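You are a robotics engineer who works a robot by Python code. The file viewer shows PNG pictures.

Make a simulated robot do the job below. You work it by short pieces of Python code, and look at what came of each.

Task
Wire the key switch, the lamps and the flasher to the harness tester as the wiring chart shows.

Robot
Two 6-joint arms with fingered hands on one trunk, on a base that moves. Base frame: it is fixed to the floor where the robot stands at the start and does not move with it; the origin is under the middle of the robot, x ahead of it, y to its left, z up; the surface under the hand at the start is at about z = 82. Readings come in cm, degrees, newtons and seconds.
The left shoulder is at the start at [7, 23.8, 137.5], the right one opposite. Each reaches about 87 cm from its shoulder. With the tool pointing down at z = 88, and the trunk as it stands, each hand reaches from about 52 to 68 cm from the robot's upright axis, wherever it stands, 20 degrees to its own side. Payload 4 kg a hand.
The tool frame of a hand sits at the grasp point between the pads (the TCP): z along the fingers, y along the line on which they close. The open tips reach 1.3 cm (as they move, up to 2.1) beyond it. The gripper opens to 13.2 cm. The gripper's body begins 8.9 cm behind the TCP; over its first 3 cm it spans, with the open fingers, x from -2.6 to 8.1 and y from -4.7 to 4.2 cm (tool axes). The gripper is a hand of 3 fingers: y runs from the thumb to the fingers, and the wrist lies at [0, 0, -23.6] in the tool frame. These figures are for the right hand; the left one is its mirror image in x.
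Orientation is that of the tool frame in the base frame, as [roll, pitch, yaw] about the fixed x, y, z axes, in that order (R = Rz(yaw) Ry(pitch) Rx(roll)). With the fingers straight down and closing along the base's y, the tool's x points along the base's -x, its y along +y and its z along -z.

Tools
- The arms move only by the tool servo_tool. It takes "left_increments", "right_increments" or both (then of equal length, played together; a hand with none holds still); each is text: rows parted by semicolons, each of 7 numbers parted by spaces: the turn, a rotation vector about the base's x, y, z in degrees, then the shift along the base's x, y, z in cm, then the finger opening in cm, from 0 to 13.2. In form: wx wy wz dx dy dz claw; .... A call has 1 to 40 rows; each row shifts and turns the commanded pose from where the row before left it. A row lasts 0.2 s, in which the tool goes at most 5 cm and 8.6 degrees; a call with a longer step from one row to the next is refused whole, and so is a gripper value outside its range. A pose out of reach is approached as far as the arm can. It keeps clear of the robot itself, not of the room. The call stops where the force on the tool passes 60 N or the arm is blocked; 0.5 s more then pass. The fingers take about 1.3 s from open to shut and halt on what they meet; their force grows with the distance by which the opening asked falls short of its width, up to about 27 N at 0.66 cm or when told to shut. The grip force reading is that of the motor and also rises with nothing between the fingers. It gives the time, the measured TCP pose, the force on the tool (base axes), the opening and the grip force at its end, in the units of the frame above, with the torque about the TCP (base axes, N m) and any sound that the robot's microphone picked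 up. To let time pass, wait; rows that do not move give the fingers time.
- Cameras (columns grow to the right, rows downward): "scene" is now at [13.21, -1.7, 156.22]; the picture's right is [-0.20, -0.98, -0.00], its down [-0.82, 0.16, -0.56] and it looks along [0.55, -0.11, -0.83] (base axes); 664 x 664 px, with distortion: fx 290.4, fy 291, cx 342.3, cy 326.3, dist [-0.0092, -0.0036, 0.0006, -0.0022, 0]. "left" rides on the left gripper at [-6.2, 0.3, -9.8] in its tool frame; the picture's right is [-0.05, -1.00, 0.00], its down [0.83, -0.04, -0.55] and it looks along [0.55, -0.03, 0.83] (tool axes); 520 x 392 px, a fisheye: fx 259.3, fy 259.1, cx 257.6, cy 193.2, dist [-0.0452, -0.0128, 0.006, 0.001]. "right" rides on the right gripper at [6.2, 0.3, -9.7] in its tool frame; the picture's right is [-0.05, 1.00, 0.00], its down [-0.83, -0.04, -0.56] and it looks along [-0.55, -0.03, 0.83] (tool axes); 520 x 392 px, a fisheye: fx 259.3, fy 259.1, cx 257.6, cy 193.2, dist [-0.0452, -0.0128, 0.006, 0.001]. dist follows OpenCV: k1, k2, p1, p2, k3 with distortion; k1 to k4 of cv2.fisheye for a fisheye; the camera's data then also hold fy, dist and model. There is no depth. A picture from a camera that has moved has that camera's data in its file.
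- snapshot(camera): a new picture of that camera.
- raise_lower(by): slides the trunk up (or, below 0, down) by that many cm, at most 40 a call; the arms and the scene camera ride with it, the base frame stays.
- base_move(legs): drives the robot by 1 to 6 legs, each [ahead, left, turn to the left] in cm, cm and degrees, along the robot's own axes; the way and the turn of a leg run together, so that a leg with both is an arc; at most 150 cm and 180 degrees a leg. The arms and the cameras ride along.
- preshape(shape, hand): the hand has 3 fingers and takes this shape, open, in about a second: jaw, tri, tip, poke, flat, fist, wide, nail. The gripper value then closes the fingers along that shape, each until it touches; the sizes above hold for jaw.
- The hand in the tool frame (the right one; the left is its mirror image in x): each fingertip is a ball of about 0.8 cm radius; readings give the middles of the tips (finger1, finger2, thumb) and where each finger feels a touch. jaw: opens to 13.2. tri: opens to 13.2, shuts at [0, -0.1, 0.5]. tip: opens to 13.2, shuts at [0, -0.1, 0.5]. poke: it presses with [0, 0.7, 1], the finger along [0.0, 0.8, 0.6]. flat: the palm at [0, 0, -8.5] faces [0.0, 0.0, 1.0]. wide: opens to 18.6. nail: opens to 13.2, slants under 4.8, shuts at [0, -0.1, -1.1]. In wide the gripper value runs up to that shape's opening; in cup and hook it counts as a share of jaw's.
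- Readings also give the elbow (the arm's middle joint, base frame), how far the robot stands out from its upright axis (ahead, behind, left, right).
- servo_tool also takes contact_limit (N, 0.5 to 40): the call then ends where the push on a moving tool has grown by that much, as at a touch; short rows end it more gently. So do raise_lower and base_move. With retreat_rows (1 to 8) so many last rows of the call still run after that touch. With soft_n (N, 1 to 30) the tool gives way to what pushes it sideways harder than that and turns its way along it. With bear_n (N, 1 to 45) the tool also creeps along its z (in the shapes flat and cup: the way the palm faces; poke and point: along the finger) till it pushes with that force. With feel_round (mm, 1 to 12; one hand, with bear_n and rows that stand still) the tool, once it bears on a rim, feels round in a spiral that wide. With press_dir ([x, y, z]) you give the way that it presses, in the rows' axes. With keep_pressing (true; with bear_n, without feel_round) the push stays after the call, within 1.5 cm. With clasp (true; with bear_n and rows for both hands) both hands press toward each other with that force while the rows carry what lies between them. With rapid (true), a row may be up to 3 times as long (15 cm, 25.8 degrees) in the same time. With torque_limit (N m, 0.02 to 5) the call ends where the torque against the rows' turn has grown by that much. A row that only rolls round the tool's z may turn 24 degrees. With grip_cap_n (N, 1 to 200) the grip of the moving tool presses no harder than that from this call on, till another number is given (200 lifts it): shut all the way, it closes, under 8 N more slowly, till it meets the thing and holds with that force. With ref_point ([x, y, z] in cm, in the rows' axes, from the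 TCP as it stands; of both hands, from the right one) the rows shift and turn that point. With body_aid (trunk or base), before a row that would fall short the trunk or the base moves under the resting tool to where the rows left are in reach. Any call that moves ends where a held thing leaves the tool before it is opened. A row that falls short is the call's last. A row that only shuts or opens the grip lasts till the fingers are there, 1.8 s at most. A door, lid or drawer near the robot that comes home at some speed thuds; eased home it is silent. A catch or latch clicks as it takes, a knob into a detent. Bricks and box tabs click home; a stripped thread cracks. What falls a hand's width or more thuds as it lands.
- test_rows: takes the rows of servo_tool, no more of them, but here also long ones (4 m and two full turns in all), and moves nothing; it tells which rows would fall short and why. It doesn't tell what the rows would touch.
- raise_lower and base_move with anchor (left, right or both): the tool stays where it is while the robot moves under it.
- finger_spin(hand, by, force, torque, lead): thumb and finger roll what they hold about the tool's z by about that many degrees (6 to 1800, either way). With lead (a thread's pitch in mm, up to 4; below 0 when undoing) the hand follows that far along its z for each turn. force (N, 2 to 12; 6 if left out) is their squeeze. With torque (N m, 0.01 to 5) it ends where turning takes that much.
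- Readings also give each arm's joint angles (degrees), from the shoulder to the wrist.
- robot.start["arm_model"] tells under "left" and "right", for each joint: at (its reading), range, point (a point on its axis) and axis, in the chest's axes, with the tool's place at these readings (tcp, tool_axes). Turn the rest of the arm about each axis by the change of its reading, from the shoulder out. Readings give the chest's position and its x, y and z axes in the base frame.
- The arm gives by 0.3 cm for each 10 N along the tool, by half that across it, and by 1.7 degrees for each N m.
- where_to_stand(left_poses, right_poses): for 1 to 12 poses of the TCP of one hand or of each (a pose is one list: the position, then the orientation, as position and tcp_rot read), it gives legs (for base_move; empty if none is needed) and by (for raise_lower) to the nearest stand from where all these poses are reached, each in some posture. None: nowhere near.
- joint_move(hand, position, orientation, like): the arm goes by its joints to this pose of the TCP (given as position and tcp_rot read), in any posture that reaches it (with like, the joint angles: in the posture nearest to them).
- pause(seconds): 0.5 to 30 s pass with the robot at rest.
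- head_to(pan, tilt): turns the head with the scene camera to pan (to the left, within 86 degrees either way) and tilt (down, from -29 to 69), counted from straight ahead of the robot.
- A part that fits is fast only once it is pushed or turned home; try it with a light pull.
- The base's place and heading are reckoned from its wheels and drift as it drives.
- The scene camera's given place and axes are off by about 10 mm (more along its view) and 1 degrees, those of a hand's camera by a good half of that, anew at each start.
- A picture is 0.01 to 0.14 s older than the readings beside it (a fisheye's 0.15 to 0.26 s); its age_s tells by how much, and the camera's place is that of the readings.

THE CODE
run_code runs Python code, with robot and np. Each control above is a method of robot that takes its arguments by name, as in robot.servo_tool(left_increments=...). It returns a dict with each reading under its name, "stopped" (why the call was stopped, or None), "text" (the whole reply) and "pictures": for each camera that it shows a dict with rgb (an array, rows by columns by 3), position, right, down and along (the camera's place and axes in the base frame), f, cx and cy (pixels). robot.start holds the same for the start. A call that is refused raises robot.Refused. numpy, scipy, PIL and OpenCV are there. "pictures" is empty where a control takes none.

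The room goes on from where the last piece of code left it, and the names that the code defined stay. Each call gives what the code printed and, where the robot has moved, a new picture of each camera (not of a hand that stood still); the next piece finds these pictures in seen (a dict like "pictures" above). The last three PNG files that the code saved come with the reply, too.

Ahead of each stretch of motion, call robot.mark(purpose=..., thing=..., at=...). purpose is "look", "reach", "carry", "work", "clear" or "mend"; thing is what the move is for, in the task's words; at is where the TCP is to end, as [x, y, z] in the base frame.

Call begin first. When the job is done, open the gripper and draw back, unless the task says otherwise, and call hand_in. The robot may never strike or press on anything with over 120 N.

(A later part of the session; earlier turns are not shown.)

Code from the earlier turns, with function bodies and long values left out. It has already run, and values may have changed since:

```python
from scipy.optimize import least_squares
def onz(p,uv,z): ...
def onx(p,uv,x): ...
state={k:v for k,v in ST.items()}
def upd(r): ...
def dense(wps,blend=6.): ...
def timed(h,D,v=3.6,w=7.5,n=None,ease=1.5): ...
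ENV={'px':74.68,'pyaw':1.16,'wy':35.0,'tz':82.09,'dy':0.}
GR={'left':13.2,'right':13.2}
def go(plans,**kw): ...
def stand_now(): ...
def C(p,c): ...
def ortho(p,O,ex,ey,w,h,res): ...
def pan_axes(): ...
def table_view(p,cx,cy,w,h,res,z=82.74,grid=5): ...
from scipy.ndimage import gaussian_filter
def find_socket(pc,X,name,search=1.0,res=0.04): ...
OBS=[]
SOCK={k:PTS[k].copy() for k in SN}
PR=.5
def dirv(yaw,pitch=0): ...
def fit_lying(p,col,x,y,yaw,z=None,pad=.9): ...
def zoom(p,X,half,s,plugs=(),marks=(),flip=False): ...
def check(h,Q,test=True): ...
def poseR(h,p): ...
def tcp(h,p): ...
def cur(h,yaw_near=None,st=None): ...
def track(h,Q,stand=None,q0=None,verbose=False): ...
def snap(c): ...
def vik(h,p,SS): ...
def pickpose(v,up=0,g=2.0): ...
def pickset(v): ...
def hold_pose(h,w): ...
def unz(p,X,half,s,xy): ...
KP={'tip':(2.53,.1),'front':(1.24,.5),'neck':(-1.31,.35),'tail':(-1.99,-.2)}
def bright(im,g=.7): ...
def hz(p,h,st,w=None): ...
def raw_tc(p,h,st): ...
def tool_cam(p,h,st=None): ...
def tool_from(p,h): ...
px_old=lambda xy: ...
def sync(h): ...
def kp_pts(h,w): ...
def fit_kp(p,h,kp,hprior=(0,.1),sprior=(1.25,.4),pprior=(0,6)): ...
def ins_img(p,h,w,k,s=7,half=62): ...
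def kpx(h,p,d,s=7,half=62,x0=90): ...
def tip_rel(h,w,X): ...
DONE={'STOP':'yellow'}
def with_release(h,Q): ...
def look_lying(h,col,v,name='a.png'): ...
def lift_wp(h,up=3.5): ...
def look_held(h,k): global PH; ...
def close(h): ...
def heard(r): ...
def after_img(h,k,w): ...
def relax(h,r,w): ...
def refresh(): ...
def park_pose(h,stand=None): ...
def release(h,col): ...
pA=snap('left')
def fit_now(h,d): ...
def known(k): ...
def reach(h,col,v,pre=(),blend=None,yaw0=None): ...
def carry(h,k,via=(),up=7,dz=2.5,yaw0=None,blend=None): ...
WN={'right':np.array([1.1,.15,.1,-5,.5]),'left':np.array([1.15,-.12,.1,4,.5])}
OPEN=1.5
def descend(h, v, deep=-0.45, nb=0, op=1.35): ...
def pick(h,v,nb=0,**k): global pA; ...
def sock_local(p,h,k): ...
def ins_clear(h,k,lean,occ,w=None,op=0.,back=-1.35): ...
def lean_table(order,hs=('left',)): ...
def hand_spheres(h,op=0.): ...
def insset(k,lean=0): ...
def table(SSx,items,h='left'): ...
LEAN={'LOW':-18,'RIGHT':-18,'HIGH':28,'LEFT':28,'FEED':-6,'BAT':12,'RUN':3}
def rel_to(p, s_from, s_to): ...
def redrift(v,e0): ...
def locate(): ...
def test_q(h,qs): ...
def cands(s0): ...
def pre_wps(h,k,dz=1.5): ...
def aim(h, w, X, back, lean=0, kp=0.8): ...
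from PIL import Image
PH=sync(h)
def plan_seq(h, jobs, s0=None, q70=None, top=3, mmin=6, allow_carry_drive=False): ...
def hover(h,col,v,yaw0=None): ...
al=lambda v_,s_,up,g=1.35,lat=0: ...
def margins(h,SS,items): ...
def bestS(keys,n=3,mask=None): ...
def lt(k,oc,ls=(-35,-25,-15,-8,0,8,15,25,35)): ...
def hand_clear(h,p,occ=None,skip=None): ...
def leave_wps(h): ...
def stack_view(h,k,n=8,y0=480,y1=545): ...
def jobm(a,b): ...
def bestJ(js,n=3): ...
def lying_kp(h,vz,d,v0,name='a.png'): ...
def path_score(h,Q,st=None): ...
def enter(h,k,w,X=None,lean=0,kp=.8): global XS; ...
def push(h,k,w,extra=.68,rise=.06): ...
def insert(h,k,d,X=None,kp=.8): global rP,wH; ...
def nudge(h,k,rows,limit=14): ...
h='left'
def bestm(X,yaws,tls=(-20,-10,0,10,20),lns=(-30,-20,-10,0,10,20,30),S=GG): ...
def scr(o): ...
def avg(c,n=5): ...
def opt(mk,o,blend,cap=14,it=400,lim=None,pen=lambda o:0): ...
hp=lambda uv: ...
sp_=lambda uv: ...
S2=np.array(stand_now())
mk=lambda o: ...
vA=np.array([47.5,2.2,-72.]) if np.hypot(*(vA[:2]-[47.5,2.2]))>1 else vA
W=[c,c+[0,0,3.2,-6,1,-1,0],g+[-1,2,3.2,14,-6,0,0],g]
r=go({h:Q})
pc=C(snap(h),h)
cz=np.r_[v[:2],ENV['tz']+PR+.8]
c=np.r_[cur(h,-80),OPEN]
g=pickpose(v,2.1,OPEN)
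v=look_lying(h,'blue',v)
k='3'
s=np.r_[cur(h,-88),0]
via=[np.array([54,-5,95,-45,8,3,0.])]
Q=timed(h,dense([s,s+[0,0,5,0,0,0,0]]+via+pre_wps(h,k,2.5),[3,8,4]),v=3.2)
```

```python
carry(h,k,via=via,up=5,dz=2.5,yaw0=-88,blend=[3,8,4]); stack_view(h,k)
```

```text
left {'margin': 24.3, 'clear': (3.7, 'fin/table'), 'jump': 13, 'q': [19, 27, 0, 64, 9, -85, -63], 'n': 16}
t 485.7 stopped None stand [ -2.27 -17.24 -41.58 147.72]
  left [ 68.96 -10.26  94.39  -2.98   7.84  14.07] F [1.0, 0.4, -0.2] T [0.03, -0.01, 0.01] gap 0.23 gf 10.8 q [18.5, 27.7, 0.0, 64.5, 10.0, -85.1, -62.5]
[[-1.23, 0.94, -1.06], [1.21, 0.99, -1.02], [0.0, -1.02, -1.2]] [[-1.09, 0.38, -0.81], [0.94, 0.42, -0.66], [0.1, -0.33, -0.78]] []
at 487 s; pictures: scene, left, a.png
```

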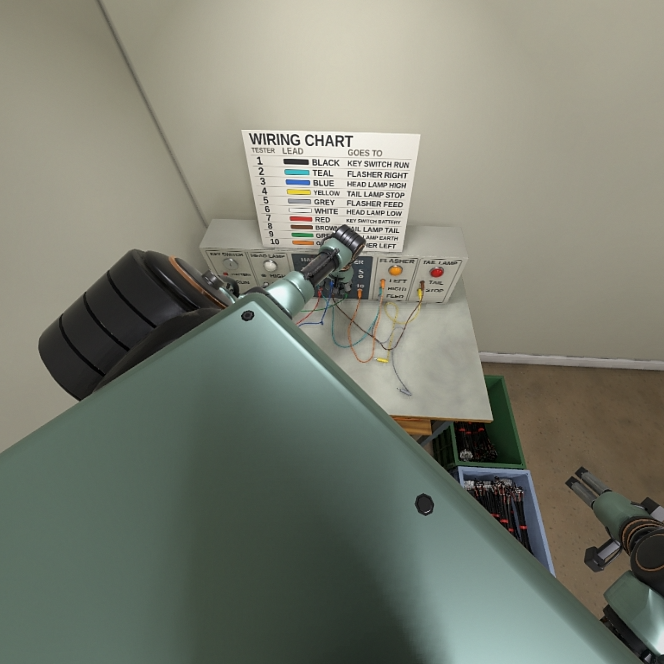

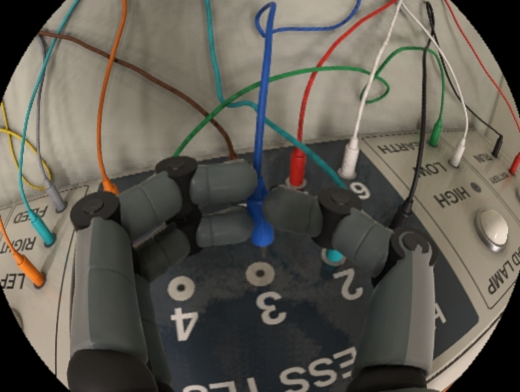

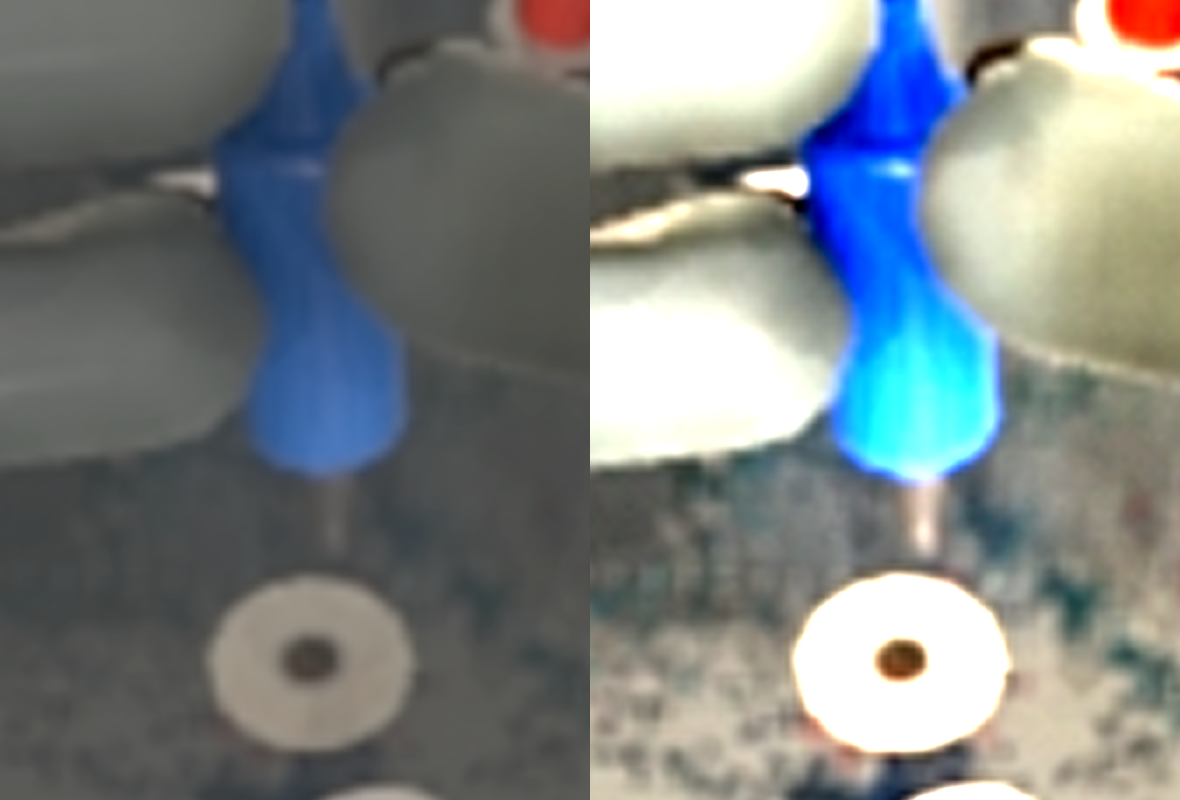

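```python
print(KP); print(WN)
d=dict(tip=(332,557),front=(328,473),neck=(304,160)); w=fit_now(h,d); X=sock_local(PH,h,k); print(X,SOCK[k],tip_rel(h,w,X))
print(ins_clear(h,k,LEAN[k],list(DONE),w=w,op=0),ins_clear(h,k,LEAN[k],list(DONE),w=w,op=.7))
Image.fromarray(np.hstack([ins_img(PH,h,None,k)[:800,140:730],ins_img(PH,h,w,k)[:800,140:730]])).save('a.png')
```

```text
{'tip': (2.53, 0.1), 'front': (1.24, 0.5), 'neck': (-1.31, 0.35), 'tail': (-1.99, -0.2)}
{'right': array([ 1.1 ,  0.15,  0.1 , -5.  ,  0.5 ]), 'left': array([ 1.15, -0.12,  0.1 ,  4.  ,  0.5 ])}
hold [ 1.08 -0.07  0.13  6.08  7.07] res [ 0.39 -0.83 -0.58  1.16  0.46 -0.44 -0.13 -0.29  1.18  0.61]
panel shift [0.12 0.12 0.12] ['3', '4'] rms 0.4
[ 74.48 -10.51  95.  ] [ 74.37 -10.63  94.88] [-1.64  0.18  0.  ]
((1.0500450388909965, '2'), -0.37318474792333234) ((0.7636179734394605, '2'), -0.37318474792333234)
at 487 s; pictures: a.png
```

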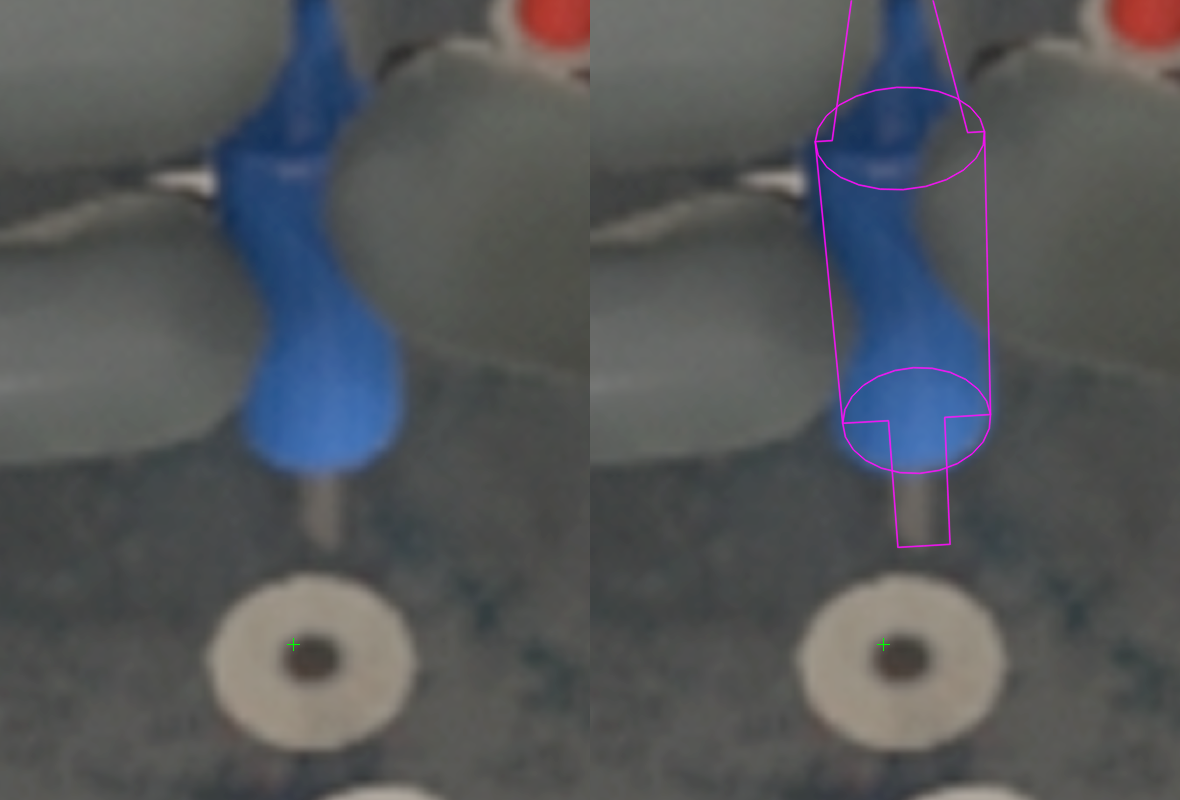

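```python
PH=sync(h); stack_view(h,k)
print(ins_clear(h,k,14,list(DONE)), state[h+'_fingertips'])
for kp in (1,.8,.5,.2):
    p_=aim(h,w,X,-1.35,14,kp=kp); S=hand_spheres(h,0); XX=tcp(h,p_)+S[:,:3]@poseR(h,p_).T; dd=((X-XX)@dirv(ENV['pyaw']))-S[:,3]; print(kp,np.round(p_,1),np.round(np.sort(dd)[:3],2),S[np.argmin(dd)])
```

```text
((1.1053728675428176, '2'), 0.5347111725379399) [[-1.23, 0.94, -1.06], [1.21, 0.99, -1.02], [0.0, -1.02, -1.2]]
1 [ 72.2 -10.5  94.9  -5.1   0.9  13.9   0. ] [-0.94 -0.16 -0.13] [  0.    0.  -23.6   4.2]
0.8 [ 72.2 -10.4  94.8  -5.1   2.3  13.9   0. ] [-0.37  0.1   0.17] [  0.    0.  -23.6   4.2]
0.5 [ 72.2 -10.4  94.7  -5.1   4.4  13.9   0. ] [0.46 0.47 0.47] [ 1.2  1.  -1.1  0.8]
0.2 [ 72.2 -10.4  94.5  -5.1   6.6  13.9   0. ] [0.47 0.51 0.54] [ 1.2  1.  -1.1  0.8]
at 490 s; pictures: a.png
```

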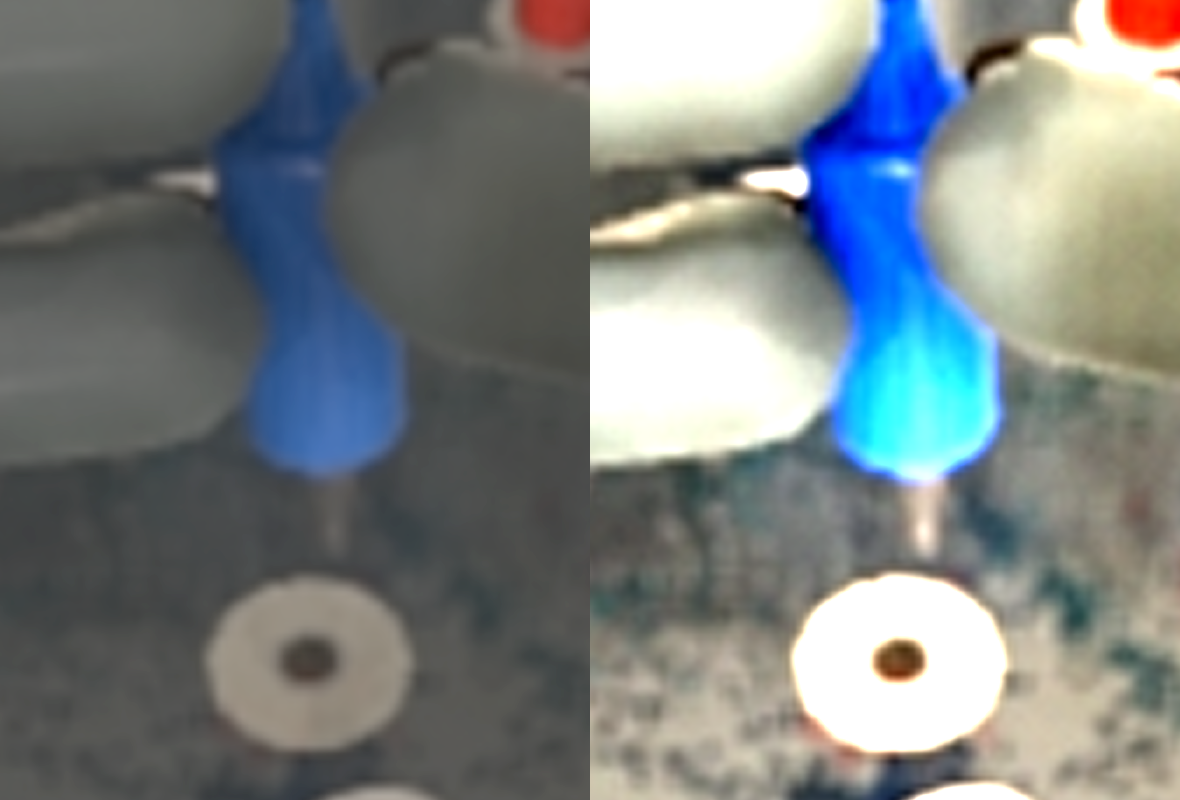

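```python
ok=insert(h,k,dict(tip=(332,557),front=(328,473),neck=(304,160)),kp=.5)
```

```text
hold [ 1.08 -0.07  0.13  6.08  7.07] res [ 0.39 -0.83 -0.58  1.16  0.46 -0.44 -0.13 -0.29  1.18  0.61]
panel shift [0.16 0.09 0.08] ['3', '4'] rms 0.4
tip rel [-1.67  0.21  0.01]
t 492.1 stopped None stand [ -2.05 -17.26 -41.58 147.74]
  left [ 71.14 -10.36  94.49  -5.26   4.64  14.16] F [-3.4, 0.6, -0.7] T [-0.02, -0.03, 0.06] gap 0.23 gf 15.9 q [26.1, 27.4, 0.0, 53.5, 9.6, -83.8, -68.4]
entered [ 0.39  0.08 -0.03] []
t 493.9 stopped None stand [ -2.66 -17.1  -41.57 147.95]
  left [ 72.16 -10.27  94.66  -4.93   4.33  14.26] F [-15.9, 0.8, 1.0] T [0.0, -0.05, 0.01] gap 0.2 gf 24.5 q [30.6, 27.1, 0.0, 46.4, 8.4, -81.5, -70.2]
pushed [1.45 0.07 0.01] ['heard: snap'] [[-1.17, 0.82, -1.12], [1.21, 0.99, -1.02], [0.0, -1.02, -1.2]]
t 494.8 stopped None stand [ -2.15 -17.19 -41.59 147.79]
  left [ 72.13 -10.28  94.68  -5.1    4.85  14.25] F [-2.3, 1.3, 0.3] T [-0.03, 0.03, 0.08] gap 0.19 gf 25.0 q [28.7, 27.4, 0.0, 49.7, 8.9, -82.4, -69.4]
relaxed [1.51 0.02 0.17] []
SEATED
at 495 s; pictures: scene, left, a.png
```

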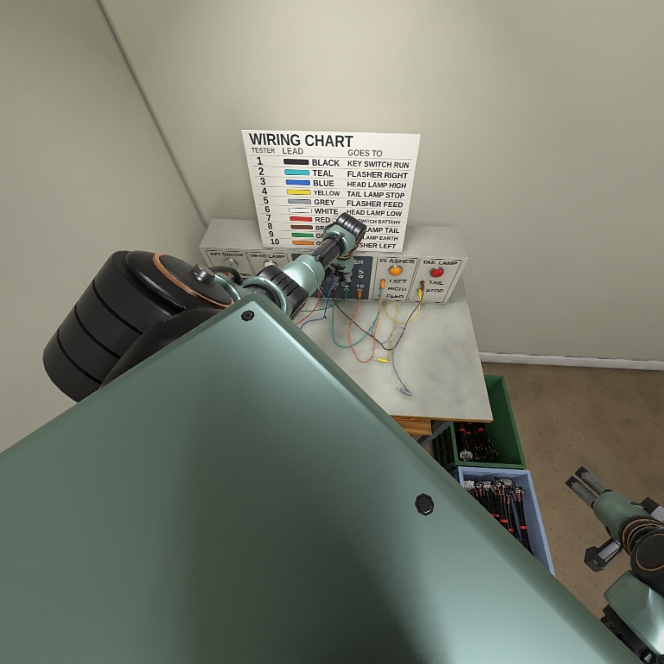

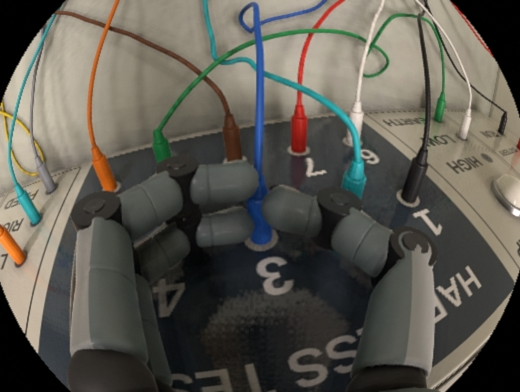

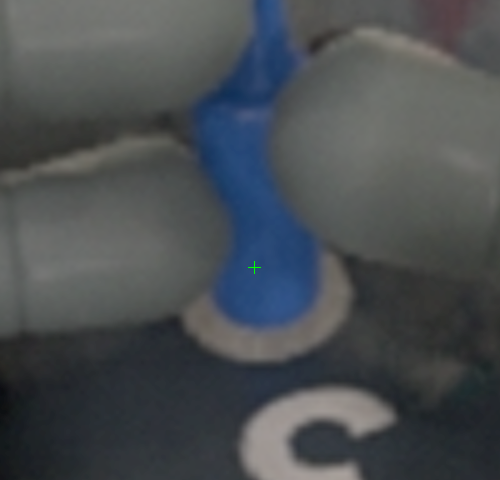

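```python
vB,qq=fit_lying(C(pA,h),'blue',*onz(C(pA,h),(216,330),82.5)[:2],-95); print(vB,qq)
release(h,'blue'); S2=np.array(stand_now())
lw=leave_wps(h); s=np.r_[cur(h,0),GR[h]]
g=pickpose(vB,8,OPEN); print(g)
via=np.array([55,-12,99,-35,5,0,OPEN])
Q=timed(h,dense([s]+lw+[via,g],[1.5,4,8]),v=3.6); print(track(h,Q,verbose=True),path_score(h,Q)); print(check(h,Q))
```

```text
[ 44.53 -16.23 -88.83] 0.9324422176018377
released [[-1.19, 1.68, -0.96], [1.24, 1.62, -1.08], [0.05, -1.82, -1.08]] []
[ 44.51 -15.25  90.48 -88.83   9.5    0.     1.5 ]
0 [ 72.4 -10.4  94.7  -5.1   4.7  14.2   1.7] [ 31  27   0  47   8 -81 -70] 34 -0.3 palm-/panel
1 [ 71.9 -10.6  95.7  -5.1   4.7  14.2   1.7] [ 29  27   0  52   9 -84 -69] 31 0.3 palm-/panel
2 [ 69.  -11.2  97.6  -5.1   4.7  14.2   1.7] [ 22  28   0  66  11 -92 -65] 23 3.4 wrist/chart
3 [ 65.7 -11.5  98.6  -8.5   4.7  12.6   1.7] [ 14  30   0  79  15 -96 -64] 19 6.9 wrist/chart
4 [ 62.9 -11.7  98.7 -15.1   4.8   9.4   1.6] [  7  32   0  88  21 -95 -66] 20 9.4 thumb/panel
5 [ 60.3 -11.8  98.8 -21.7   4.9   6.3   1.6] [  1  35   0  95  28 -92 -68] 23 11.6 thumb/panel
6 [ 57.8 -11.9  98.8 -28.4   5.    3.4   1.5] [ -5  38   0 100  33 -90 -71] 25 13.6 thumb/panel
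7 [ 55.5 -12.2  98.4 -35.5   5.3   1.4   1.5] [ -9  39   0 104  36 -87 -75] 28 15.3 thumb/panel
8 [ 53.6 -12.5  97.7 -42.7   5.7   0.3   1.5] [-12  39   0 106  37 -85 -81] 30 16.7 thumb/panel
9 [ 52.1 -12.9  96.6 -49.9   6.2   0.    1.5] [-14  38   0 107  36 -83 -88] 32 17.2 elbow/wall
10 [ 50.7 -13.3  95.5 -57.2   6.9   0.    1.5] [-16  36   0 107  35 -82 -96] 33 16.1 fin/table
11 [ 49.2 -13.8  94.3 -64.5   7.5   0.    1.5] [ -17   33    0  107   33  -80 -104] 35 15.0 fin/table
12 [ 47.8 -14.2  93.2 -71.8   8.1   0.    1.5] [ -18   31    0  107   32  -79 -112] 36 13.8 fin/table
13 [ 46.4 -14.7  92.  -79.1   8.7   0.    1.5] [ -19   29    0  106   31  -78 -121] 37 12.6 fin/table
14 [ 45.  -15.1  90.9 -86.4   9.3   0.    1.5] [ -20   26    0  105   31  -77 -129] 37 11.4 fin/table
15 [ 44.5 -15.3  90.5 -88.8   9.5   0.    1.5] [ -20   25    0  105   30  -76 -132] 36 11.0 fin/table
{'margin': 19.4, 'clear': (0.3, 'palm-/panel'), 'jump': 14, 'q': [-20, 25, 0, 105, 30, -76, -132], 'n': 15} 18.867761599375626
left {'margin': 19.4, 'clear': (0.3, 'palm-/panel'), 'jump': 14, 'q': [-20, 25, 0, 105, 30, -76, -132], 'n': 15}
True
at 496 s; pictures: scene, left
```

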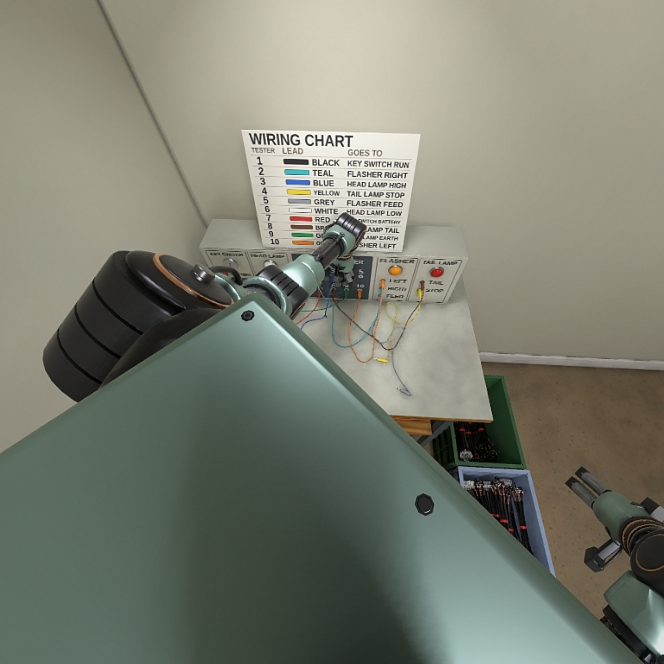

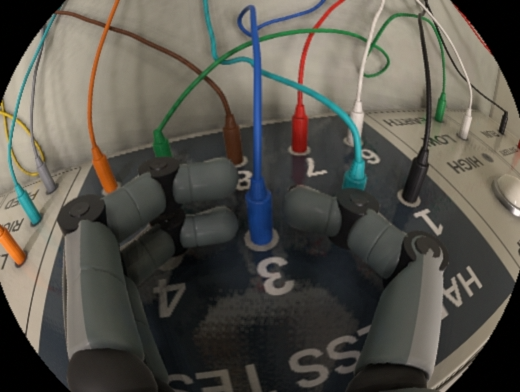

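```python
robot.mark(purpose='reach',thing='blue lead',at=tcp(h,pickpose(vB)).tolist())
r=go({h:Q}); pH=sync(h)
im,f_=table_view(C(pH,'left'),48,-10,50,36,0.05,z=82.4); Image.fromarray(bright(im)).save('a.png')
```

```text
t 500.0 stopped None stand [ -2.34 -17.1  -41.58 147.67]
  left [ 44.15 -15.27  90.51 -88.75   9.5   -0.3 ] F [0.0, 0.7, 0.8] T [0.0, 0.04, -0.01] gap 1.59 gf 0.1 q [-21.0, 26.1, 0.0, 105.7, 30.9, -76.3, -131.5]
at 500 s; pictures: scene, left, a.png
```

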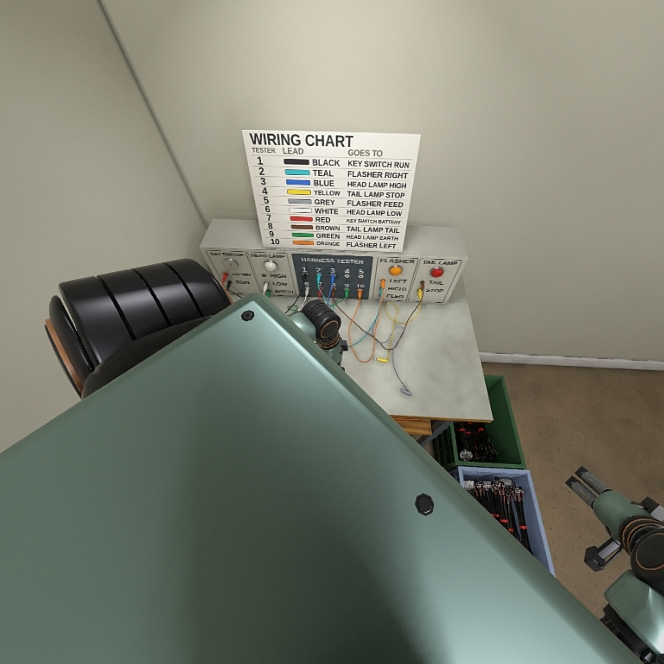

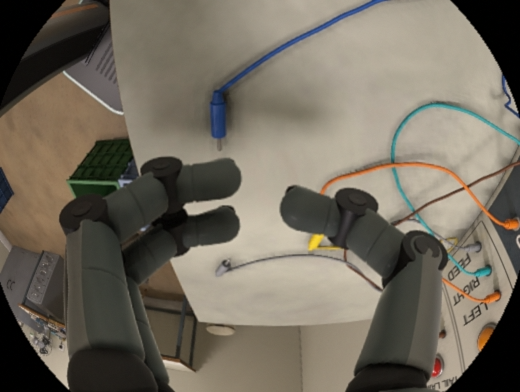

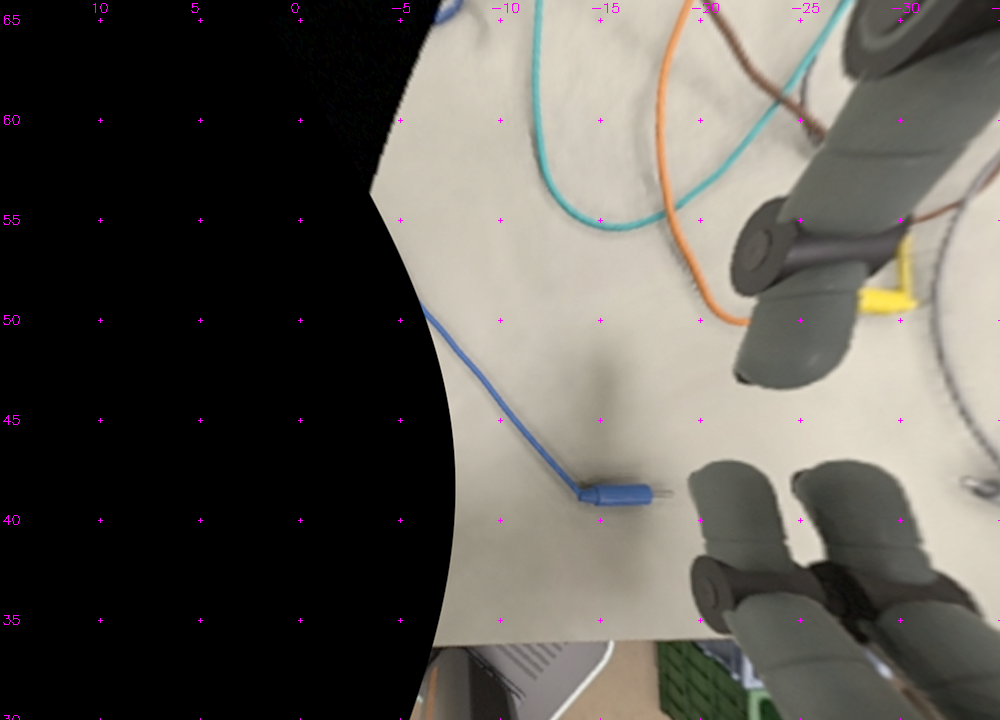

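```python
vB,qq=fit_lying(C(pH,h),'blue',41.3,-16.2,-88); print(vB,qq); v=hover(h,'blue',vB)
```

```text
[ 41.25 -16.04 -90.02] 0.899809661805615
left {'margin': 29.4, 'clear': (5.6, 'fin/table'), 'jump': 2, 'q': [-22, 18, 0, 98, 25, -70, -138], 'n': 5}
t 501.6 stopped None stand [ -2.36 -17.11 -41.58 147.67]
  left [ 41.38 -14.82  85.15 -90.22   9.4   -0.1 ] F [-0.5, -0.4, -0.1] T [-0.01, -0.04, -0.02] gap 1.59 gf 0.1 q [-22.6, 19.2, 0.0, 98.5, 25.4, -69.1, -137.9]
plug [ 41.26 -15.98 -89.25] q 0.89 moved [0.   0.06 0.77]
at 502 s; pictures: scene, left, a.png
```

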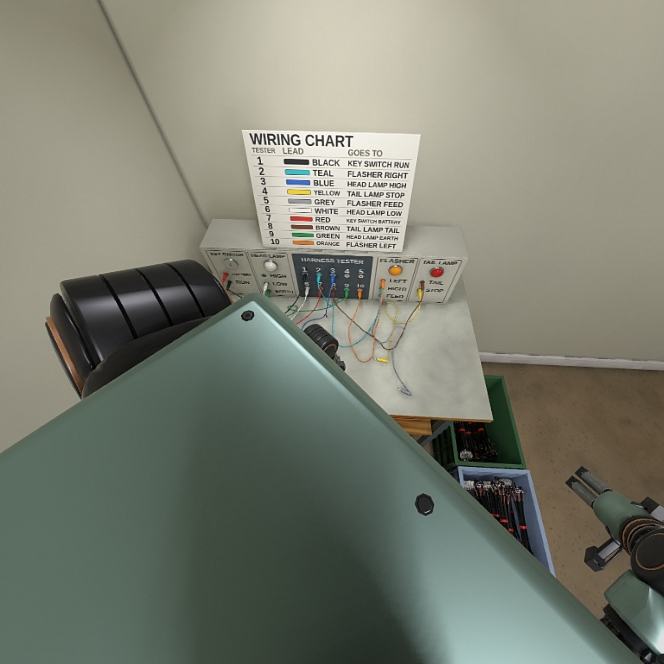

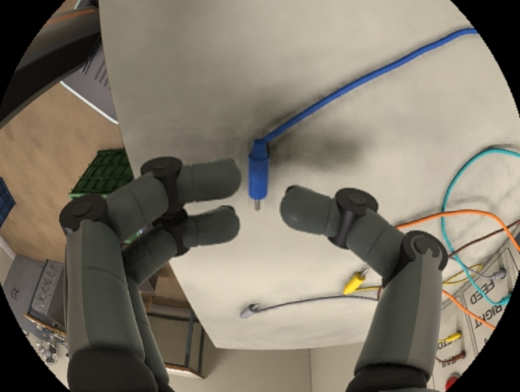

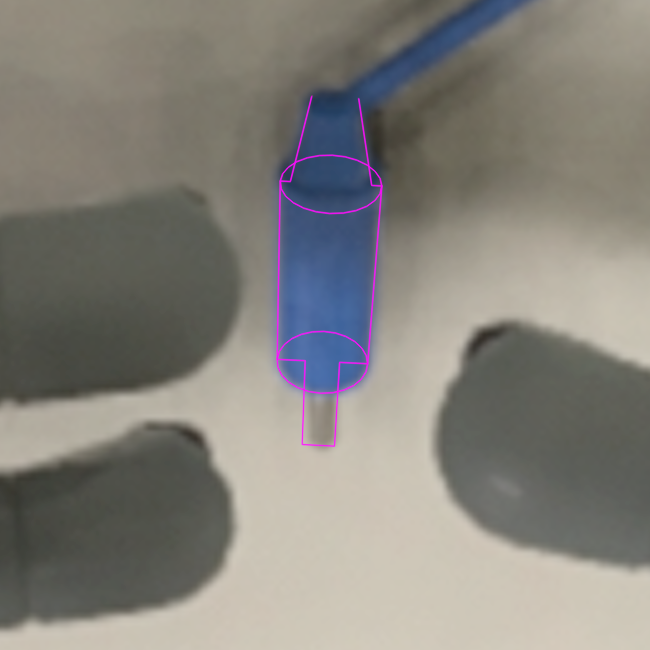

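```python
pick(h,v)
Image.fromarray(bright(pA['rgb'][110:280,170:380])).resize((1050,850),Image.BICUBIC).save('a.png')
k='HIGH'; LEAN[k]=28
s=np.r_[cur(h,-88),0]; print(s,pre_wps(h,k,2.5))
via=[np.array([50,-1,94,-48,6,6,0.])]
Q=timed(h,dense([s,s+[0,0,5,0,0,0,0]]+via+pre_wps(h,k,2.5),[3,8,4]),v=3.2); print(track(h,Q,verbose=True),path_score(h,Q)); print([hand_clear(h,p) for p in Q[-5:]])
```

```text
t 503.4 stopped None stand [ -2.34 -17.13 -41.58 147.76]
  left [ 41.03 -14.83  82.21 -89.33   9.4   -0.2 ] F [-1.8, 0.9, 5.6] T [0.09, 0.05, 0.02] gap 1.37 gf 0.0 q [-20.7, 16.9, 0.0, 91.8, 24.5, -65.0, -140.1]
  off [-0.11 -0.22 -0.29 -0.16 -0.1  -0.13] tips z [82.73 83.07 83.03] touch [[39.94, -13.19, 82.02], None, None]
  closed [[-1.17, 0.99, -1.27], [1.19, 1.0, -1.15], [-0.01, -1.18, -1.29]] F [-0.9, -0.1, 5.2] gf 7.9 [[39.89, -13.31, 82.23], [40.64, -15.75, 82.7], [41.6, -14.95, 82.69]]
[ 41.15 -15.28  82.18 -89.4    9.44  -0.14   0.  ] [array([63.39, 12.63, 95.83, -3.33,  6.98, 20.93,  0.  ]), array([68.39, 12.73, 93.33, -3.33,  6.98, 27.93,  0.  ])]
0 [ 41.2 -15.3  82.2 -89.4   9.4  -0.1   0. ] [ -20   16    0   91   23  -66 -140] 27 2.8 fin/table
1 [ 41.2 -15.3  83.2 -89.4   9.4  -0.1   0. ] [ -20   17    0   94   24  -67 -139] 28 3.8 fin/table
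2 [ 41.3 -15.1  86.2 -88.8   9.4  -0.1   0. ] [ -22   19    0  100   25  -71 -136] 30 6.8 fin/table
3 [ 42.4 -13.2  88.2 -83.5   8.9   0.7   0. ] [ -25   24    0  105   27  -71 -127] 35 8.7 fin/table
4 [ 43.9 -10.8  89.3 -76.5   8.4   1.8   0. ] [ -27   30    0  107   30  -69 -117] 37 9.8 fin/table
5 [ 45.4  -8.4  90.4 -69.6   7.8   2.8   0. ] [ -30   37    0  108   32  -67 -107] 36 10.9 fin/table
6 [ 46.9  -6.   91.6 -62.6   7.2   3.8   0. ] [-32  43   0 109  34 -65 -97] 34 10.9 elbow/wall
7 [ 48.4  -3.6  92.7 -55.6   6.7   4.9   0. ] [-35  50   0 109  37 -62 -86] 31 9.3 elbow/wall
8 [ 50.1  -1.3  93.6 -48.7   6.3   6.4   0. ] [-37  57   0 109  39 -59 -76] 29 8.4 elbow/wall
9 [ 51.9   0.9  94.2 -41.8   6.2   8.2   0. ] [-39  62   0 107  40 -58 -67] 27 8.2 elbow/wall
10 [ 53.9   3.   94.5 -35.    6.3  10.3   0. ] [-39  64   0 105  41 -58 -61] 27 8.2 elbow/wall
11 [ 55.9   5.   94.8 -28.2   6.4  12.6   0. ] [-37  65   0 101  42 -59 -57] 29 8.5 elbow/wall
12 [ 58.    7.1  95.1 -21.4   6.6  14.9   0. ] [-34  64   0  97  42 -62 -54] 32 9.0 elbow/wall
13 [ 60.    9.2  95.4 -14.6   6.7  17.2   0. ] [-30  63   0  92  42 -66 -53] 36 9.7 elbow/wall
14 [62.1 11.3 95.6 -7.8  6.9 19.5  0. ] [-24  61   0  86  40 -70 -53] 42 10.1 palm-/panel
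15 [64.7 12.6 95.1 -3.7  7.  22.8  0. ] [-13  54   0  77  33 -75 -57] 40 7.4 palm-/panel
16 [67.5 12.7 93.8 -3.3  7.  26.7  0. ] [ -2  47   0  66  22 -76 -64] 39 4.7 palm-/panel
17 [68.4 12.7 93.3 -3.3  7.  27.9  0. ] [  2  45   0  61  19 -75 -66] 40 3.8 palm-/panel
{'margin': 27.1, 'clear': (3.8, 'fin/table'), 'jump': 11, 'q': [2, 45, 0, 61, 19, -75, -66], 'n': 17} 25.551200049523246
[(10.8, 'lamp'), (8.5, 'lamp'), (6.2, 'lamp'), (4.11, 'lamp'), (3.39, 'LOW')]
at 505 s; pictures: scene, left, a.png
```

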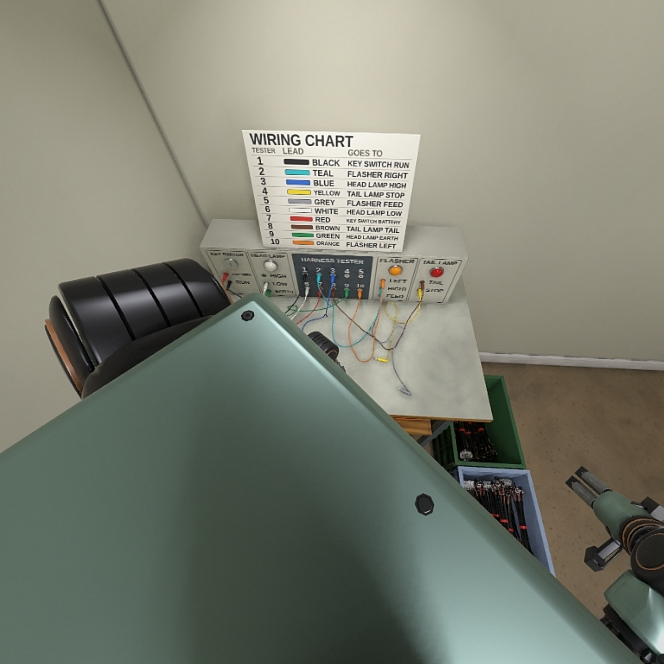

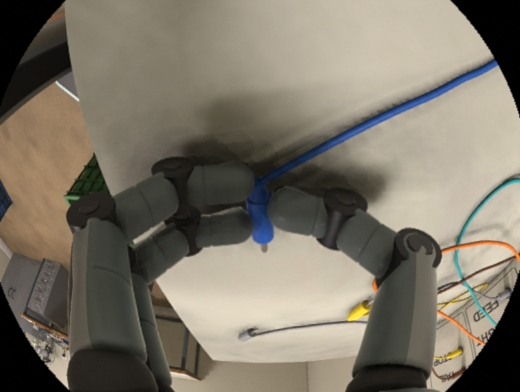

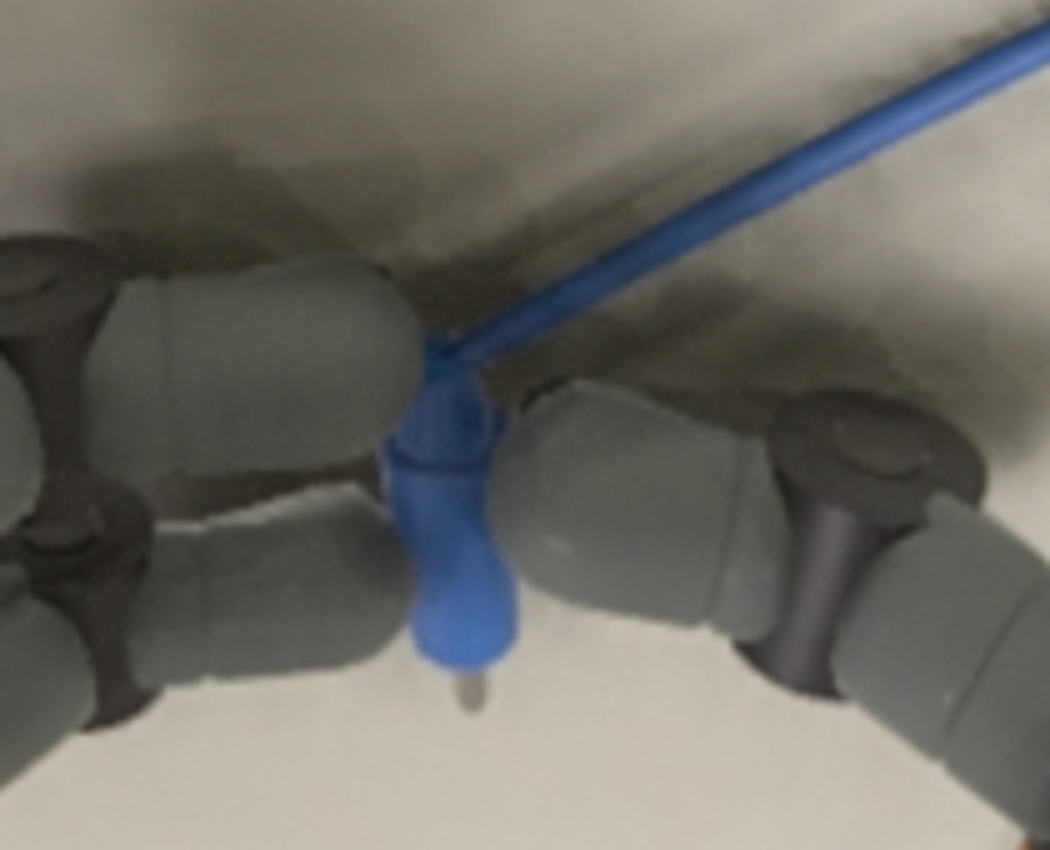

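```python
carry(h,k,via=via,up=5,dz=2.5,yaw0=-88,blend=[3,8,4]); stack_view(h,k); PH=sync(h)
```

```text
left {'margin': 27.1, 'clear': (3.8, 'fin/table'), 'jump': 11, 'q': [2, 45, 0, 61, 19, -75, -66], 'n': 17}
t 508.4 stopped None stand [ -2.13 -17.16 -41.58 147.81]
  left [68.31 13.39 93.07 -3.1   7.02 27.92] F [-0.8, 0.0, -1.1] T [-0.01, -0.01, 0.01] gap 0.17 gf 11.4 q [0.3, 46.0, 0.0, 61.7, 19.5, -74.6, -65.3]
[[-1.23, 0.91, -1.05], [1.19, 0.88, -0.96], [-0.04, -1.13, -1.14]] [[-0.99, 0.34, -0.83], [0.82, 0.38, -0.43], [0.13, -0.43, -0.65]] []
at 508 s; pictures: scene, left, a.png
```

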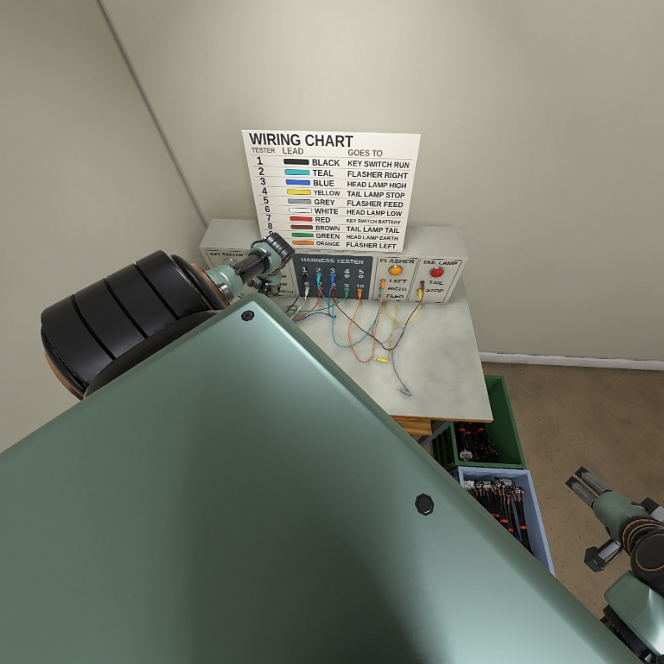

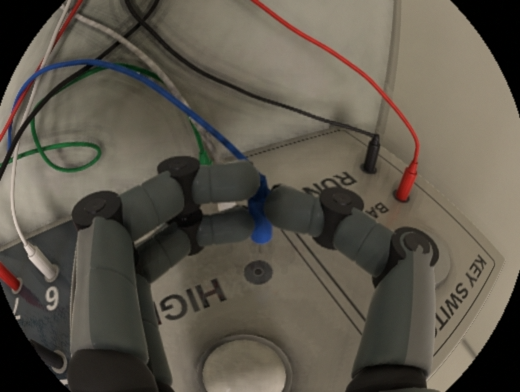

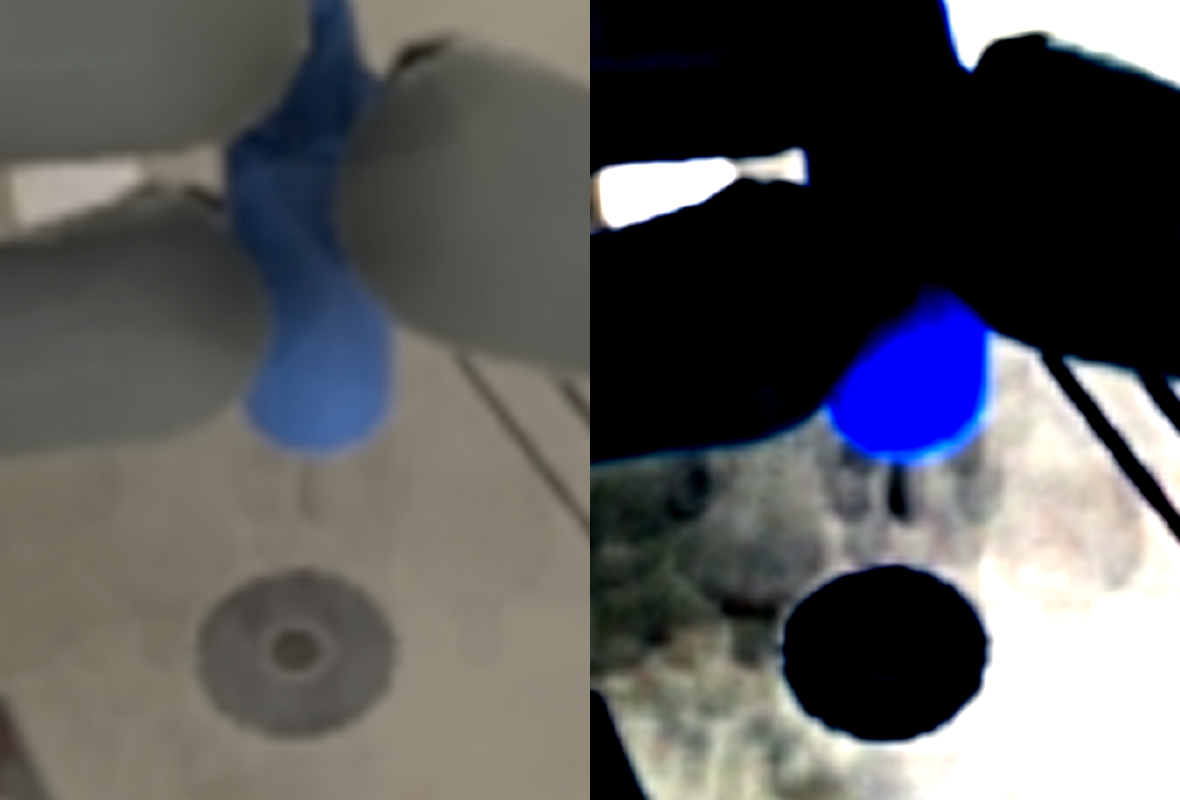

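```python
ps=[snap(h) for _ in range(14)]; p=dict(ps[0]); p['rgb']=np.mean([q['rgb'].astype(np.float32) for q in ps],0).astype(np.float32)
im=zoom(tool_cam(p,h),hold_pose(h,[3,0,0,0,0])[0],62,7)[:800,140:730]
reg=im[420:600,230:410]; g_=reg.mean(2); g_=g_-gaussian_filter(g_,1)*0; m=np.median(g_[50:140]); en=np.clip(128+(g_-m)*9,0,255).astype(np.uint8)
Image.fromarray(en).resize((720,720),Image.BICUBIC).save('b.png')
print(np.round(im[470:515,280:360:4].mean((0,2)),1)); print(np.round(im[480:560:4,303:335].mean((1,2)),1))
d=dict(tip=(319,526),front=(318,457),neck=(304,152)); w=fit_now(h,d); X=sock_local(PH,h,k); print(X,SOCK[k],tip_rel(h,w,X))
print(ins_clear(h,k,LEAN[k],list(DONE),w=w,op=0),ins_clear(h,k,LEAN[k],list(DONE),w=w,op=.7))
Image.fromarray(np.hstack([ins_img(PH,h,None,k)[:800,140:730],ins_img(PH,h,w,k)[:800,140:730]])).save('a.png')
```

```text
[82.8 84.5 84.6 82.6 79.6 74.3 70.6 70.7 73.7 76.6 80.1 82.1 83.7 84.4 86.  87.4 87.7 87.7 87.5 87.4]
[79.1 78.9 78.6 78.1 77.4 76.8 76.  76.  76.7 78.7 81.  84.4 87.1 89.  89.9 89.6 89.2 88.9 88.9 88.6]
hold [ 1.04 -0.08  0.09  4.71  3.86] res [ 0.33 -0.04 -0.48 -0.02  0.37  0.07  0.   -0.34  0.64  0.47]
panel shift [0. 0. 0.] [] rms 0.0
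[73.88 12.69 93.37] [73.88 12.69 93.37] [-1.75  0.57  0.01]
((0.6450724282734532, 'lamp'), 0.4102946866055899) ((0.6879818293874906, 'lamp'), 0.46777055700510917)
at 508 s; pictures: b.png, a.png
```

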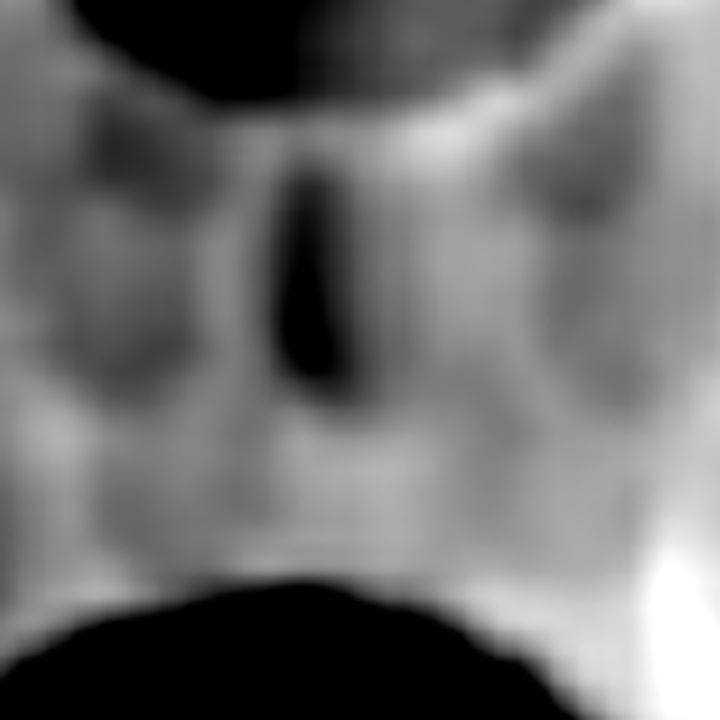

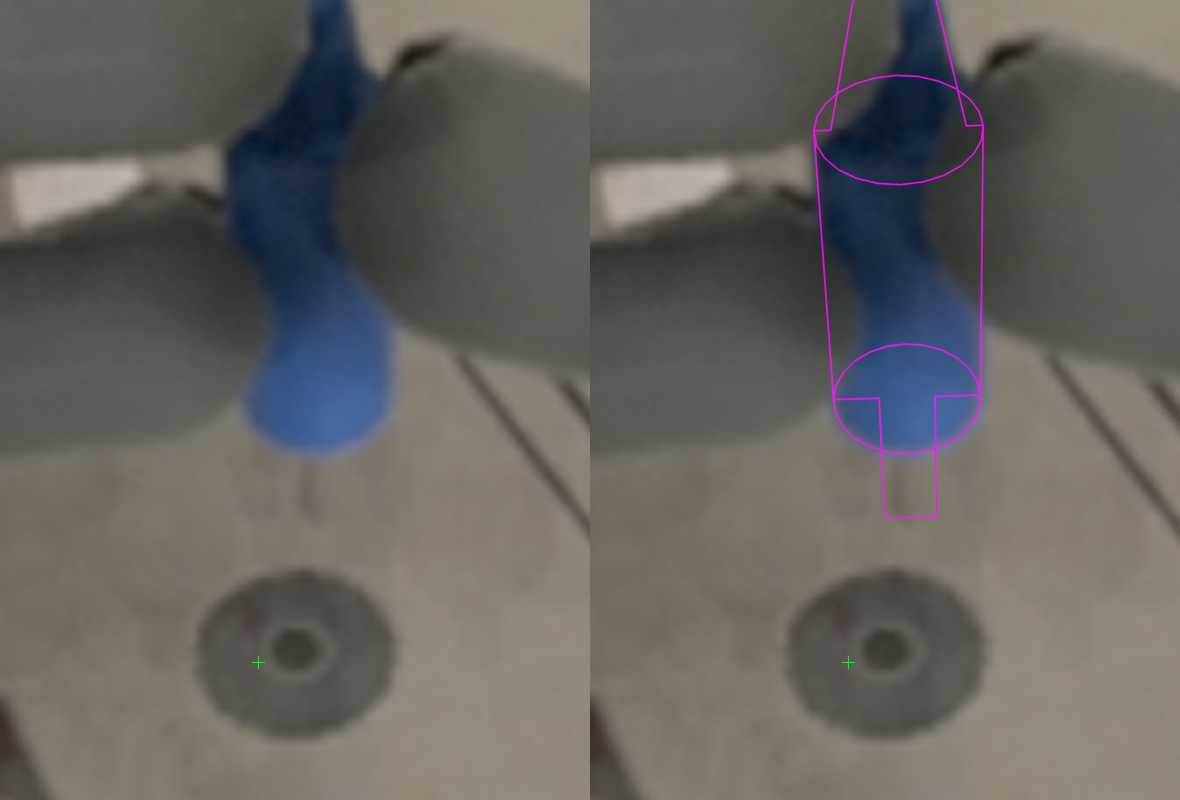

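```python
pc=C(p,h); f=find_socket(pc,SOCK[k],k,.8); print(f)
n_,ex_,ey_=pan_axes()
# ring edge: radius on the assumed plane -> depth
def ring(pc,X0):
    im,Gd=ortho(pc,X0,ex_,ey_,2.6,2.6,.01); g=im.astype(np.float32).mean(2); cc=(g.shape[0]-1)/2; P=[]
    from scipy.ndimage import map_coordinates
    for a in np.radians(np.arange(0,360,6)):
        rr_=np.arange(55,105,.5); pr=map_coordinates(g,[cc+rr_*np.sin(a),cc+rr_*np.cos(a)],order=1); gr=np.abs(np.gradient(gaussian_filter(pr,4))); gr[gr<.5*gr.max()]=0
        r0=(gr*rr_).sum()/gr.sum(); P.append([r0*np.cos(a),r0*np.sin(a)])
    P=np.array(P)*.01; s_=least_squares(lambda x:np.hypot(*(P-x[:2]).T)-x[2],[0,0,.8],loss='soft_l1',f_scale=.02)
    return X0+ex_*s_.x[0]+ey_*s_.x[1],s_.x[2],np.std(s_.fun)
for dx in (0,.12,.24):
    X0=onx(pc,f[0],SOCK[k][0]+dx); print(dx,ring(pc,X0))
# same measure for socket 3 from its picture
p3,_,_,_,uv3,_=[o_ for o_ in OBS if o_[3]=='3'][-1]; print('3',ring(C(p3,h),onx(C(p3,h),uv3,74.53)))
print(C(p,h)['position'],C(p3,h)['position'])
```

```text
(array([257.47, 271.48]), 0.9167218804359436, array([73.88, 12.99, 93.41]))
0 (array([73.88, 13.  , 93.43]), np.float64(0.8102261638068572), np.float64(0.011326014881075413))
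0.12 (array([74.  , 13.04, 93.37]), np.float64(0.817922653585169), np.float64(0.011407831855338333))
0.24 (array([74.12, 13.07, 93.3 ]), np.float64(0.8253374335763223), np.float64(0.011441573216736488))
3 (array([ 74.53, -10.54,  94.96]), np.float64(0.8101548598244364), np.float64(0.009065336848463506))
[ 61.07   9.47 100.03] [ 61.77 -12.4  102.04]
at 508 s; pictures: none, as the robot has not moved
```

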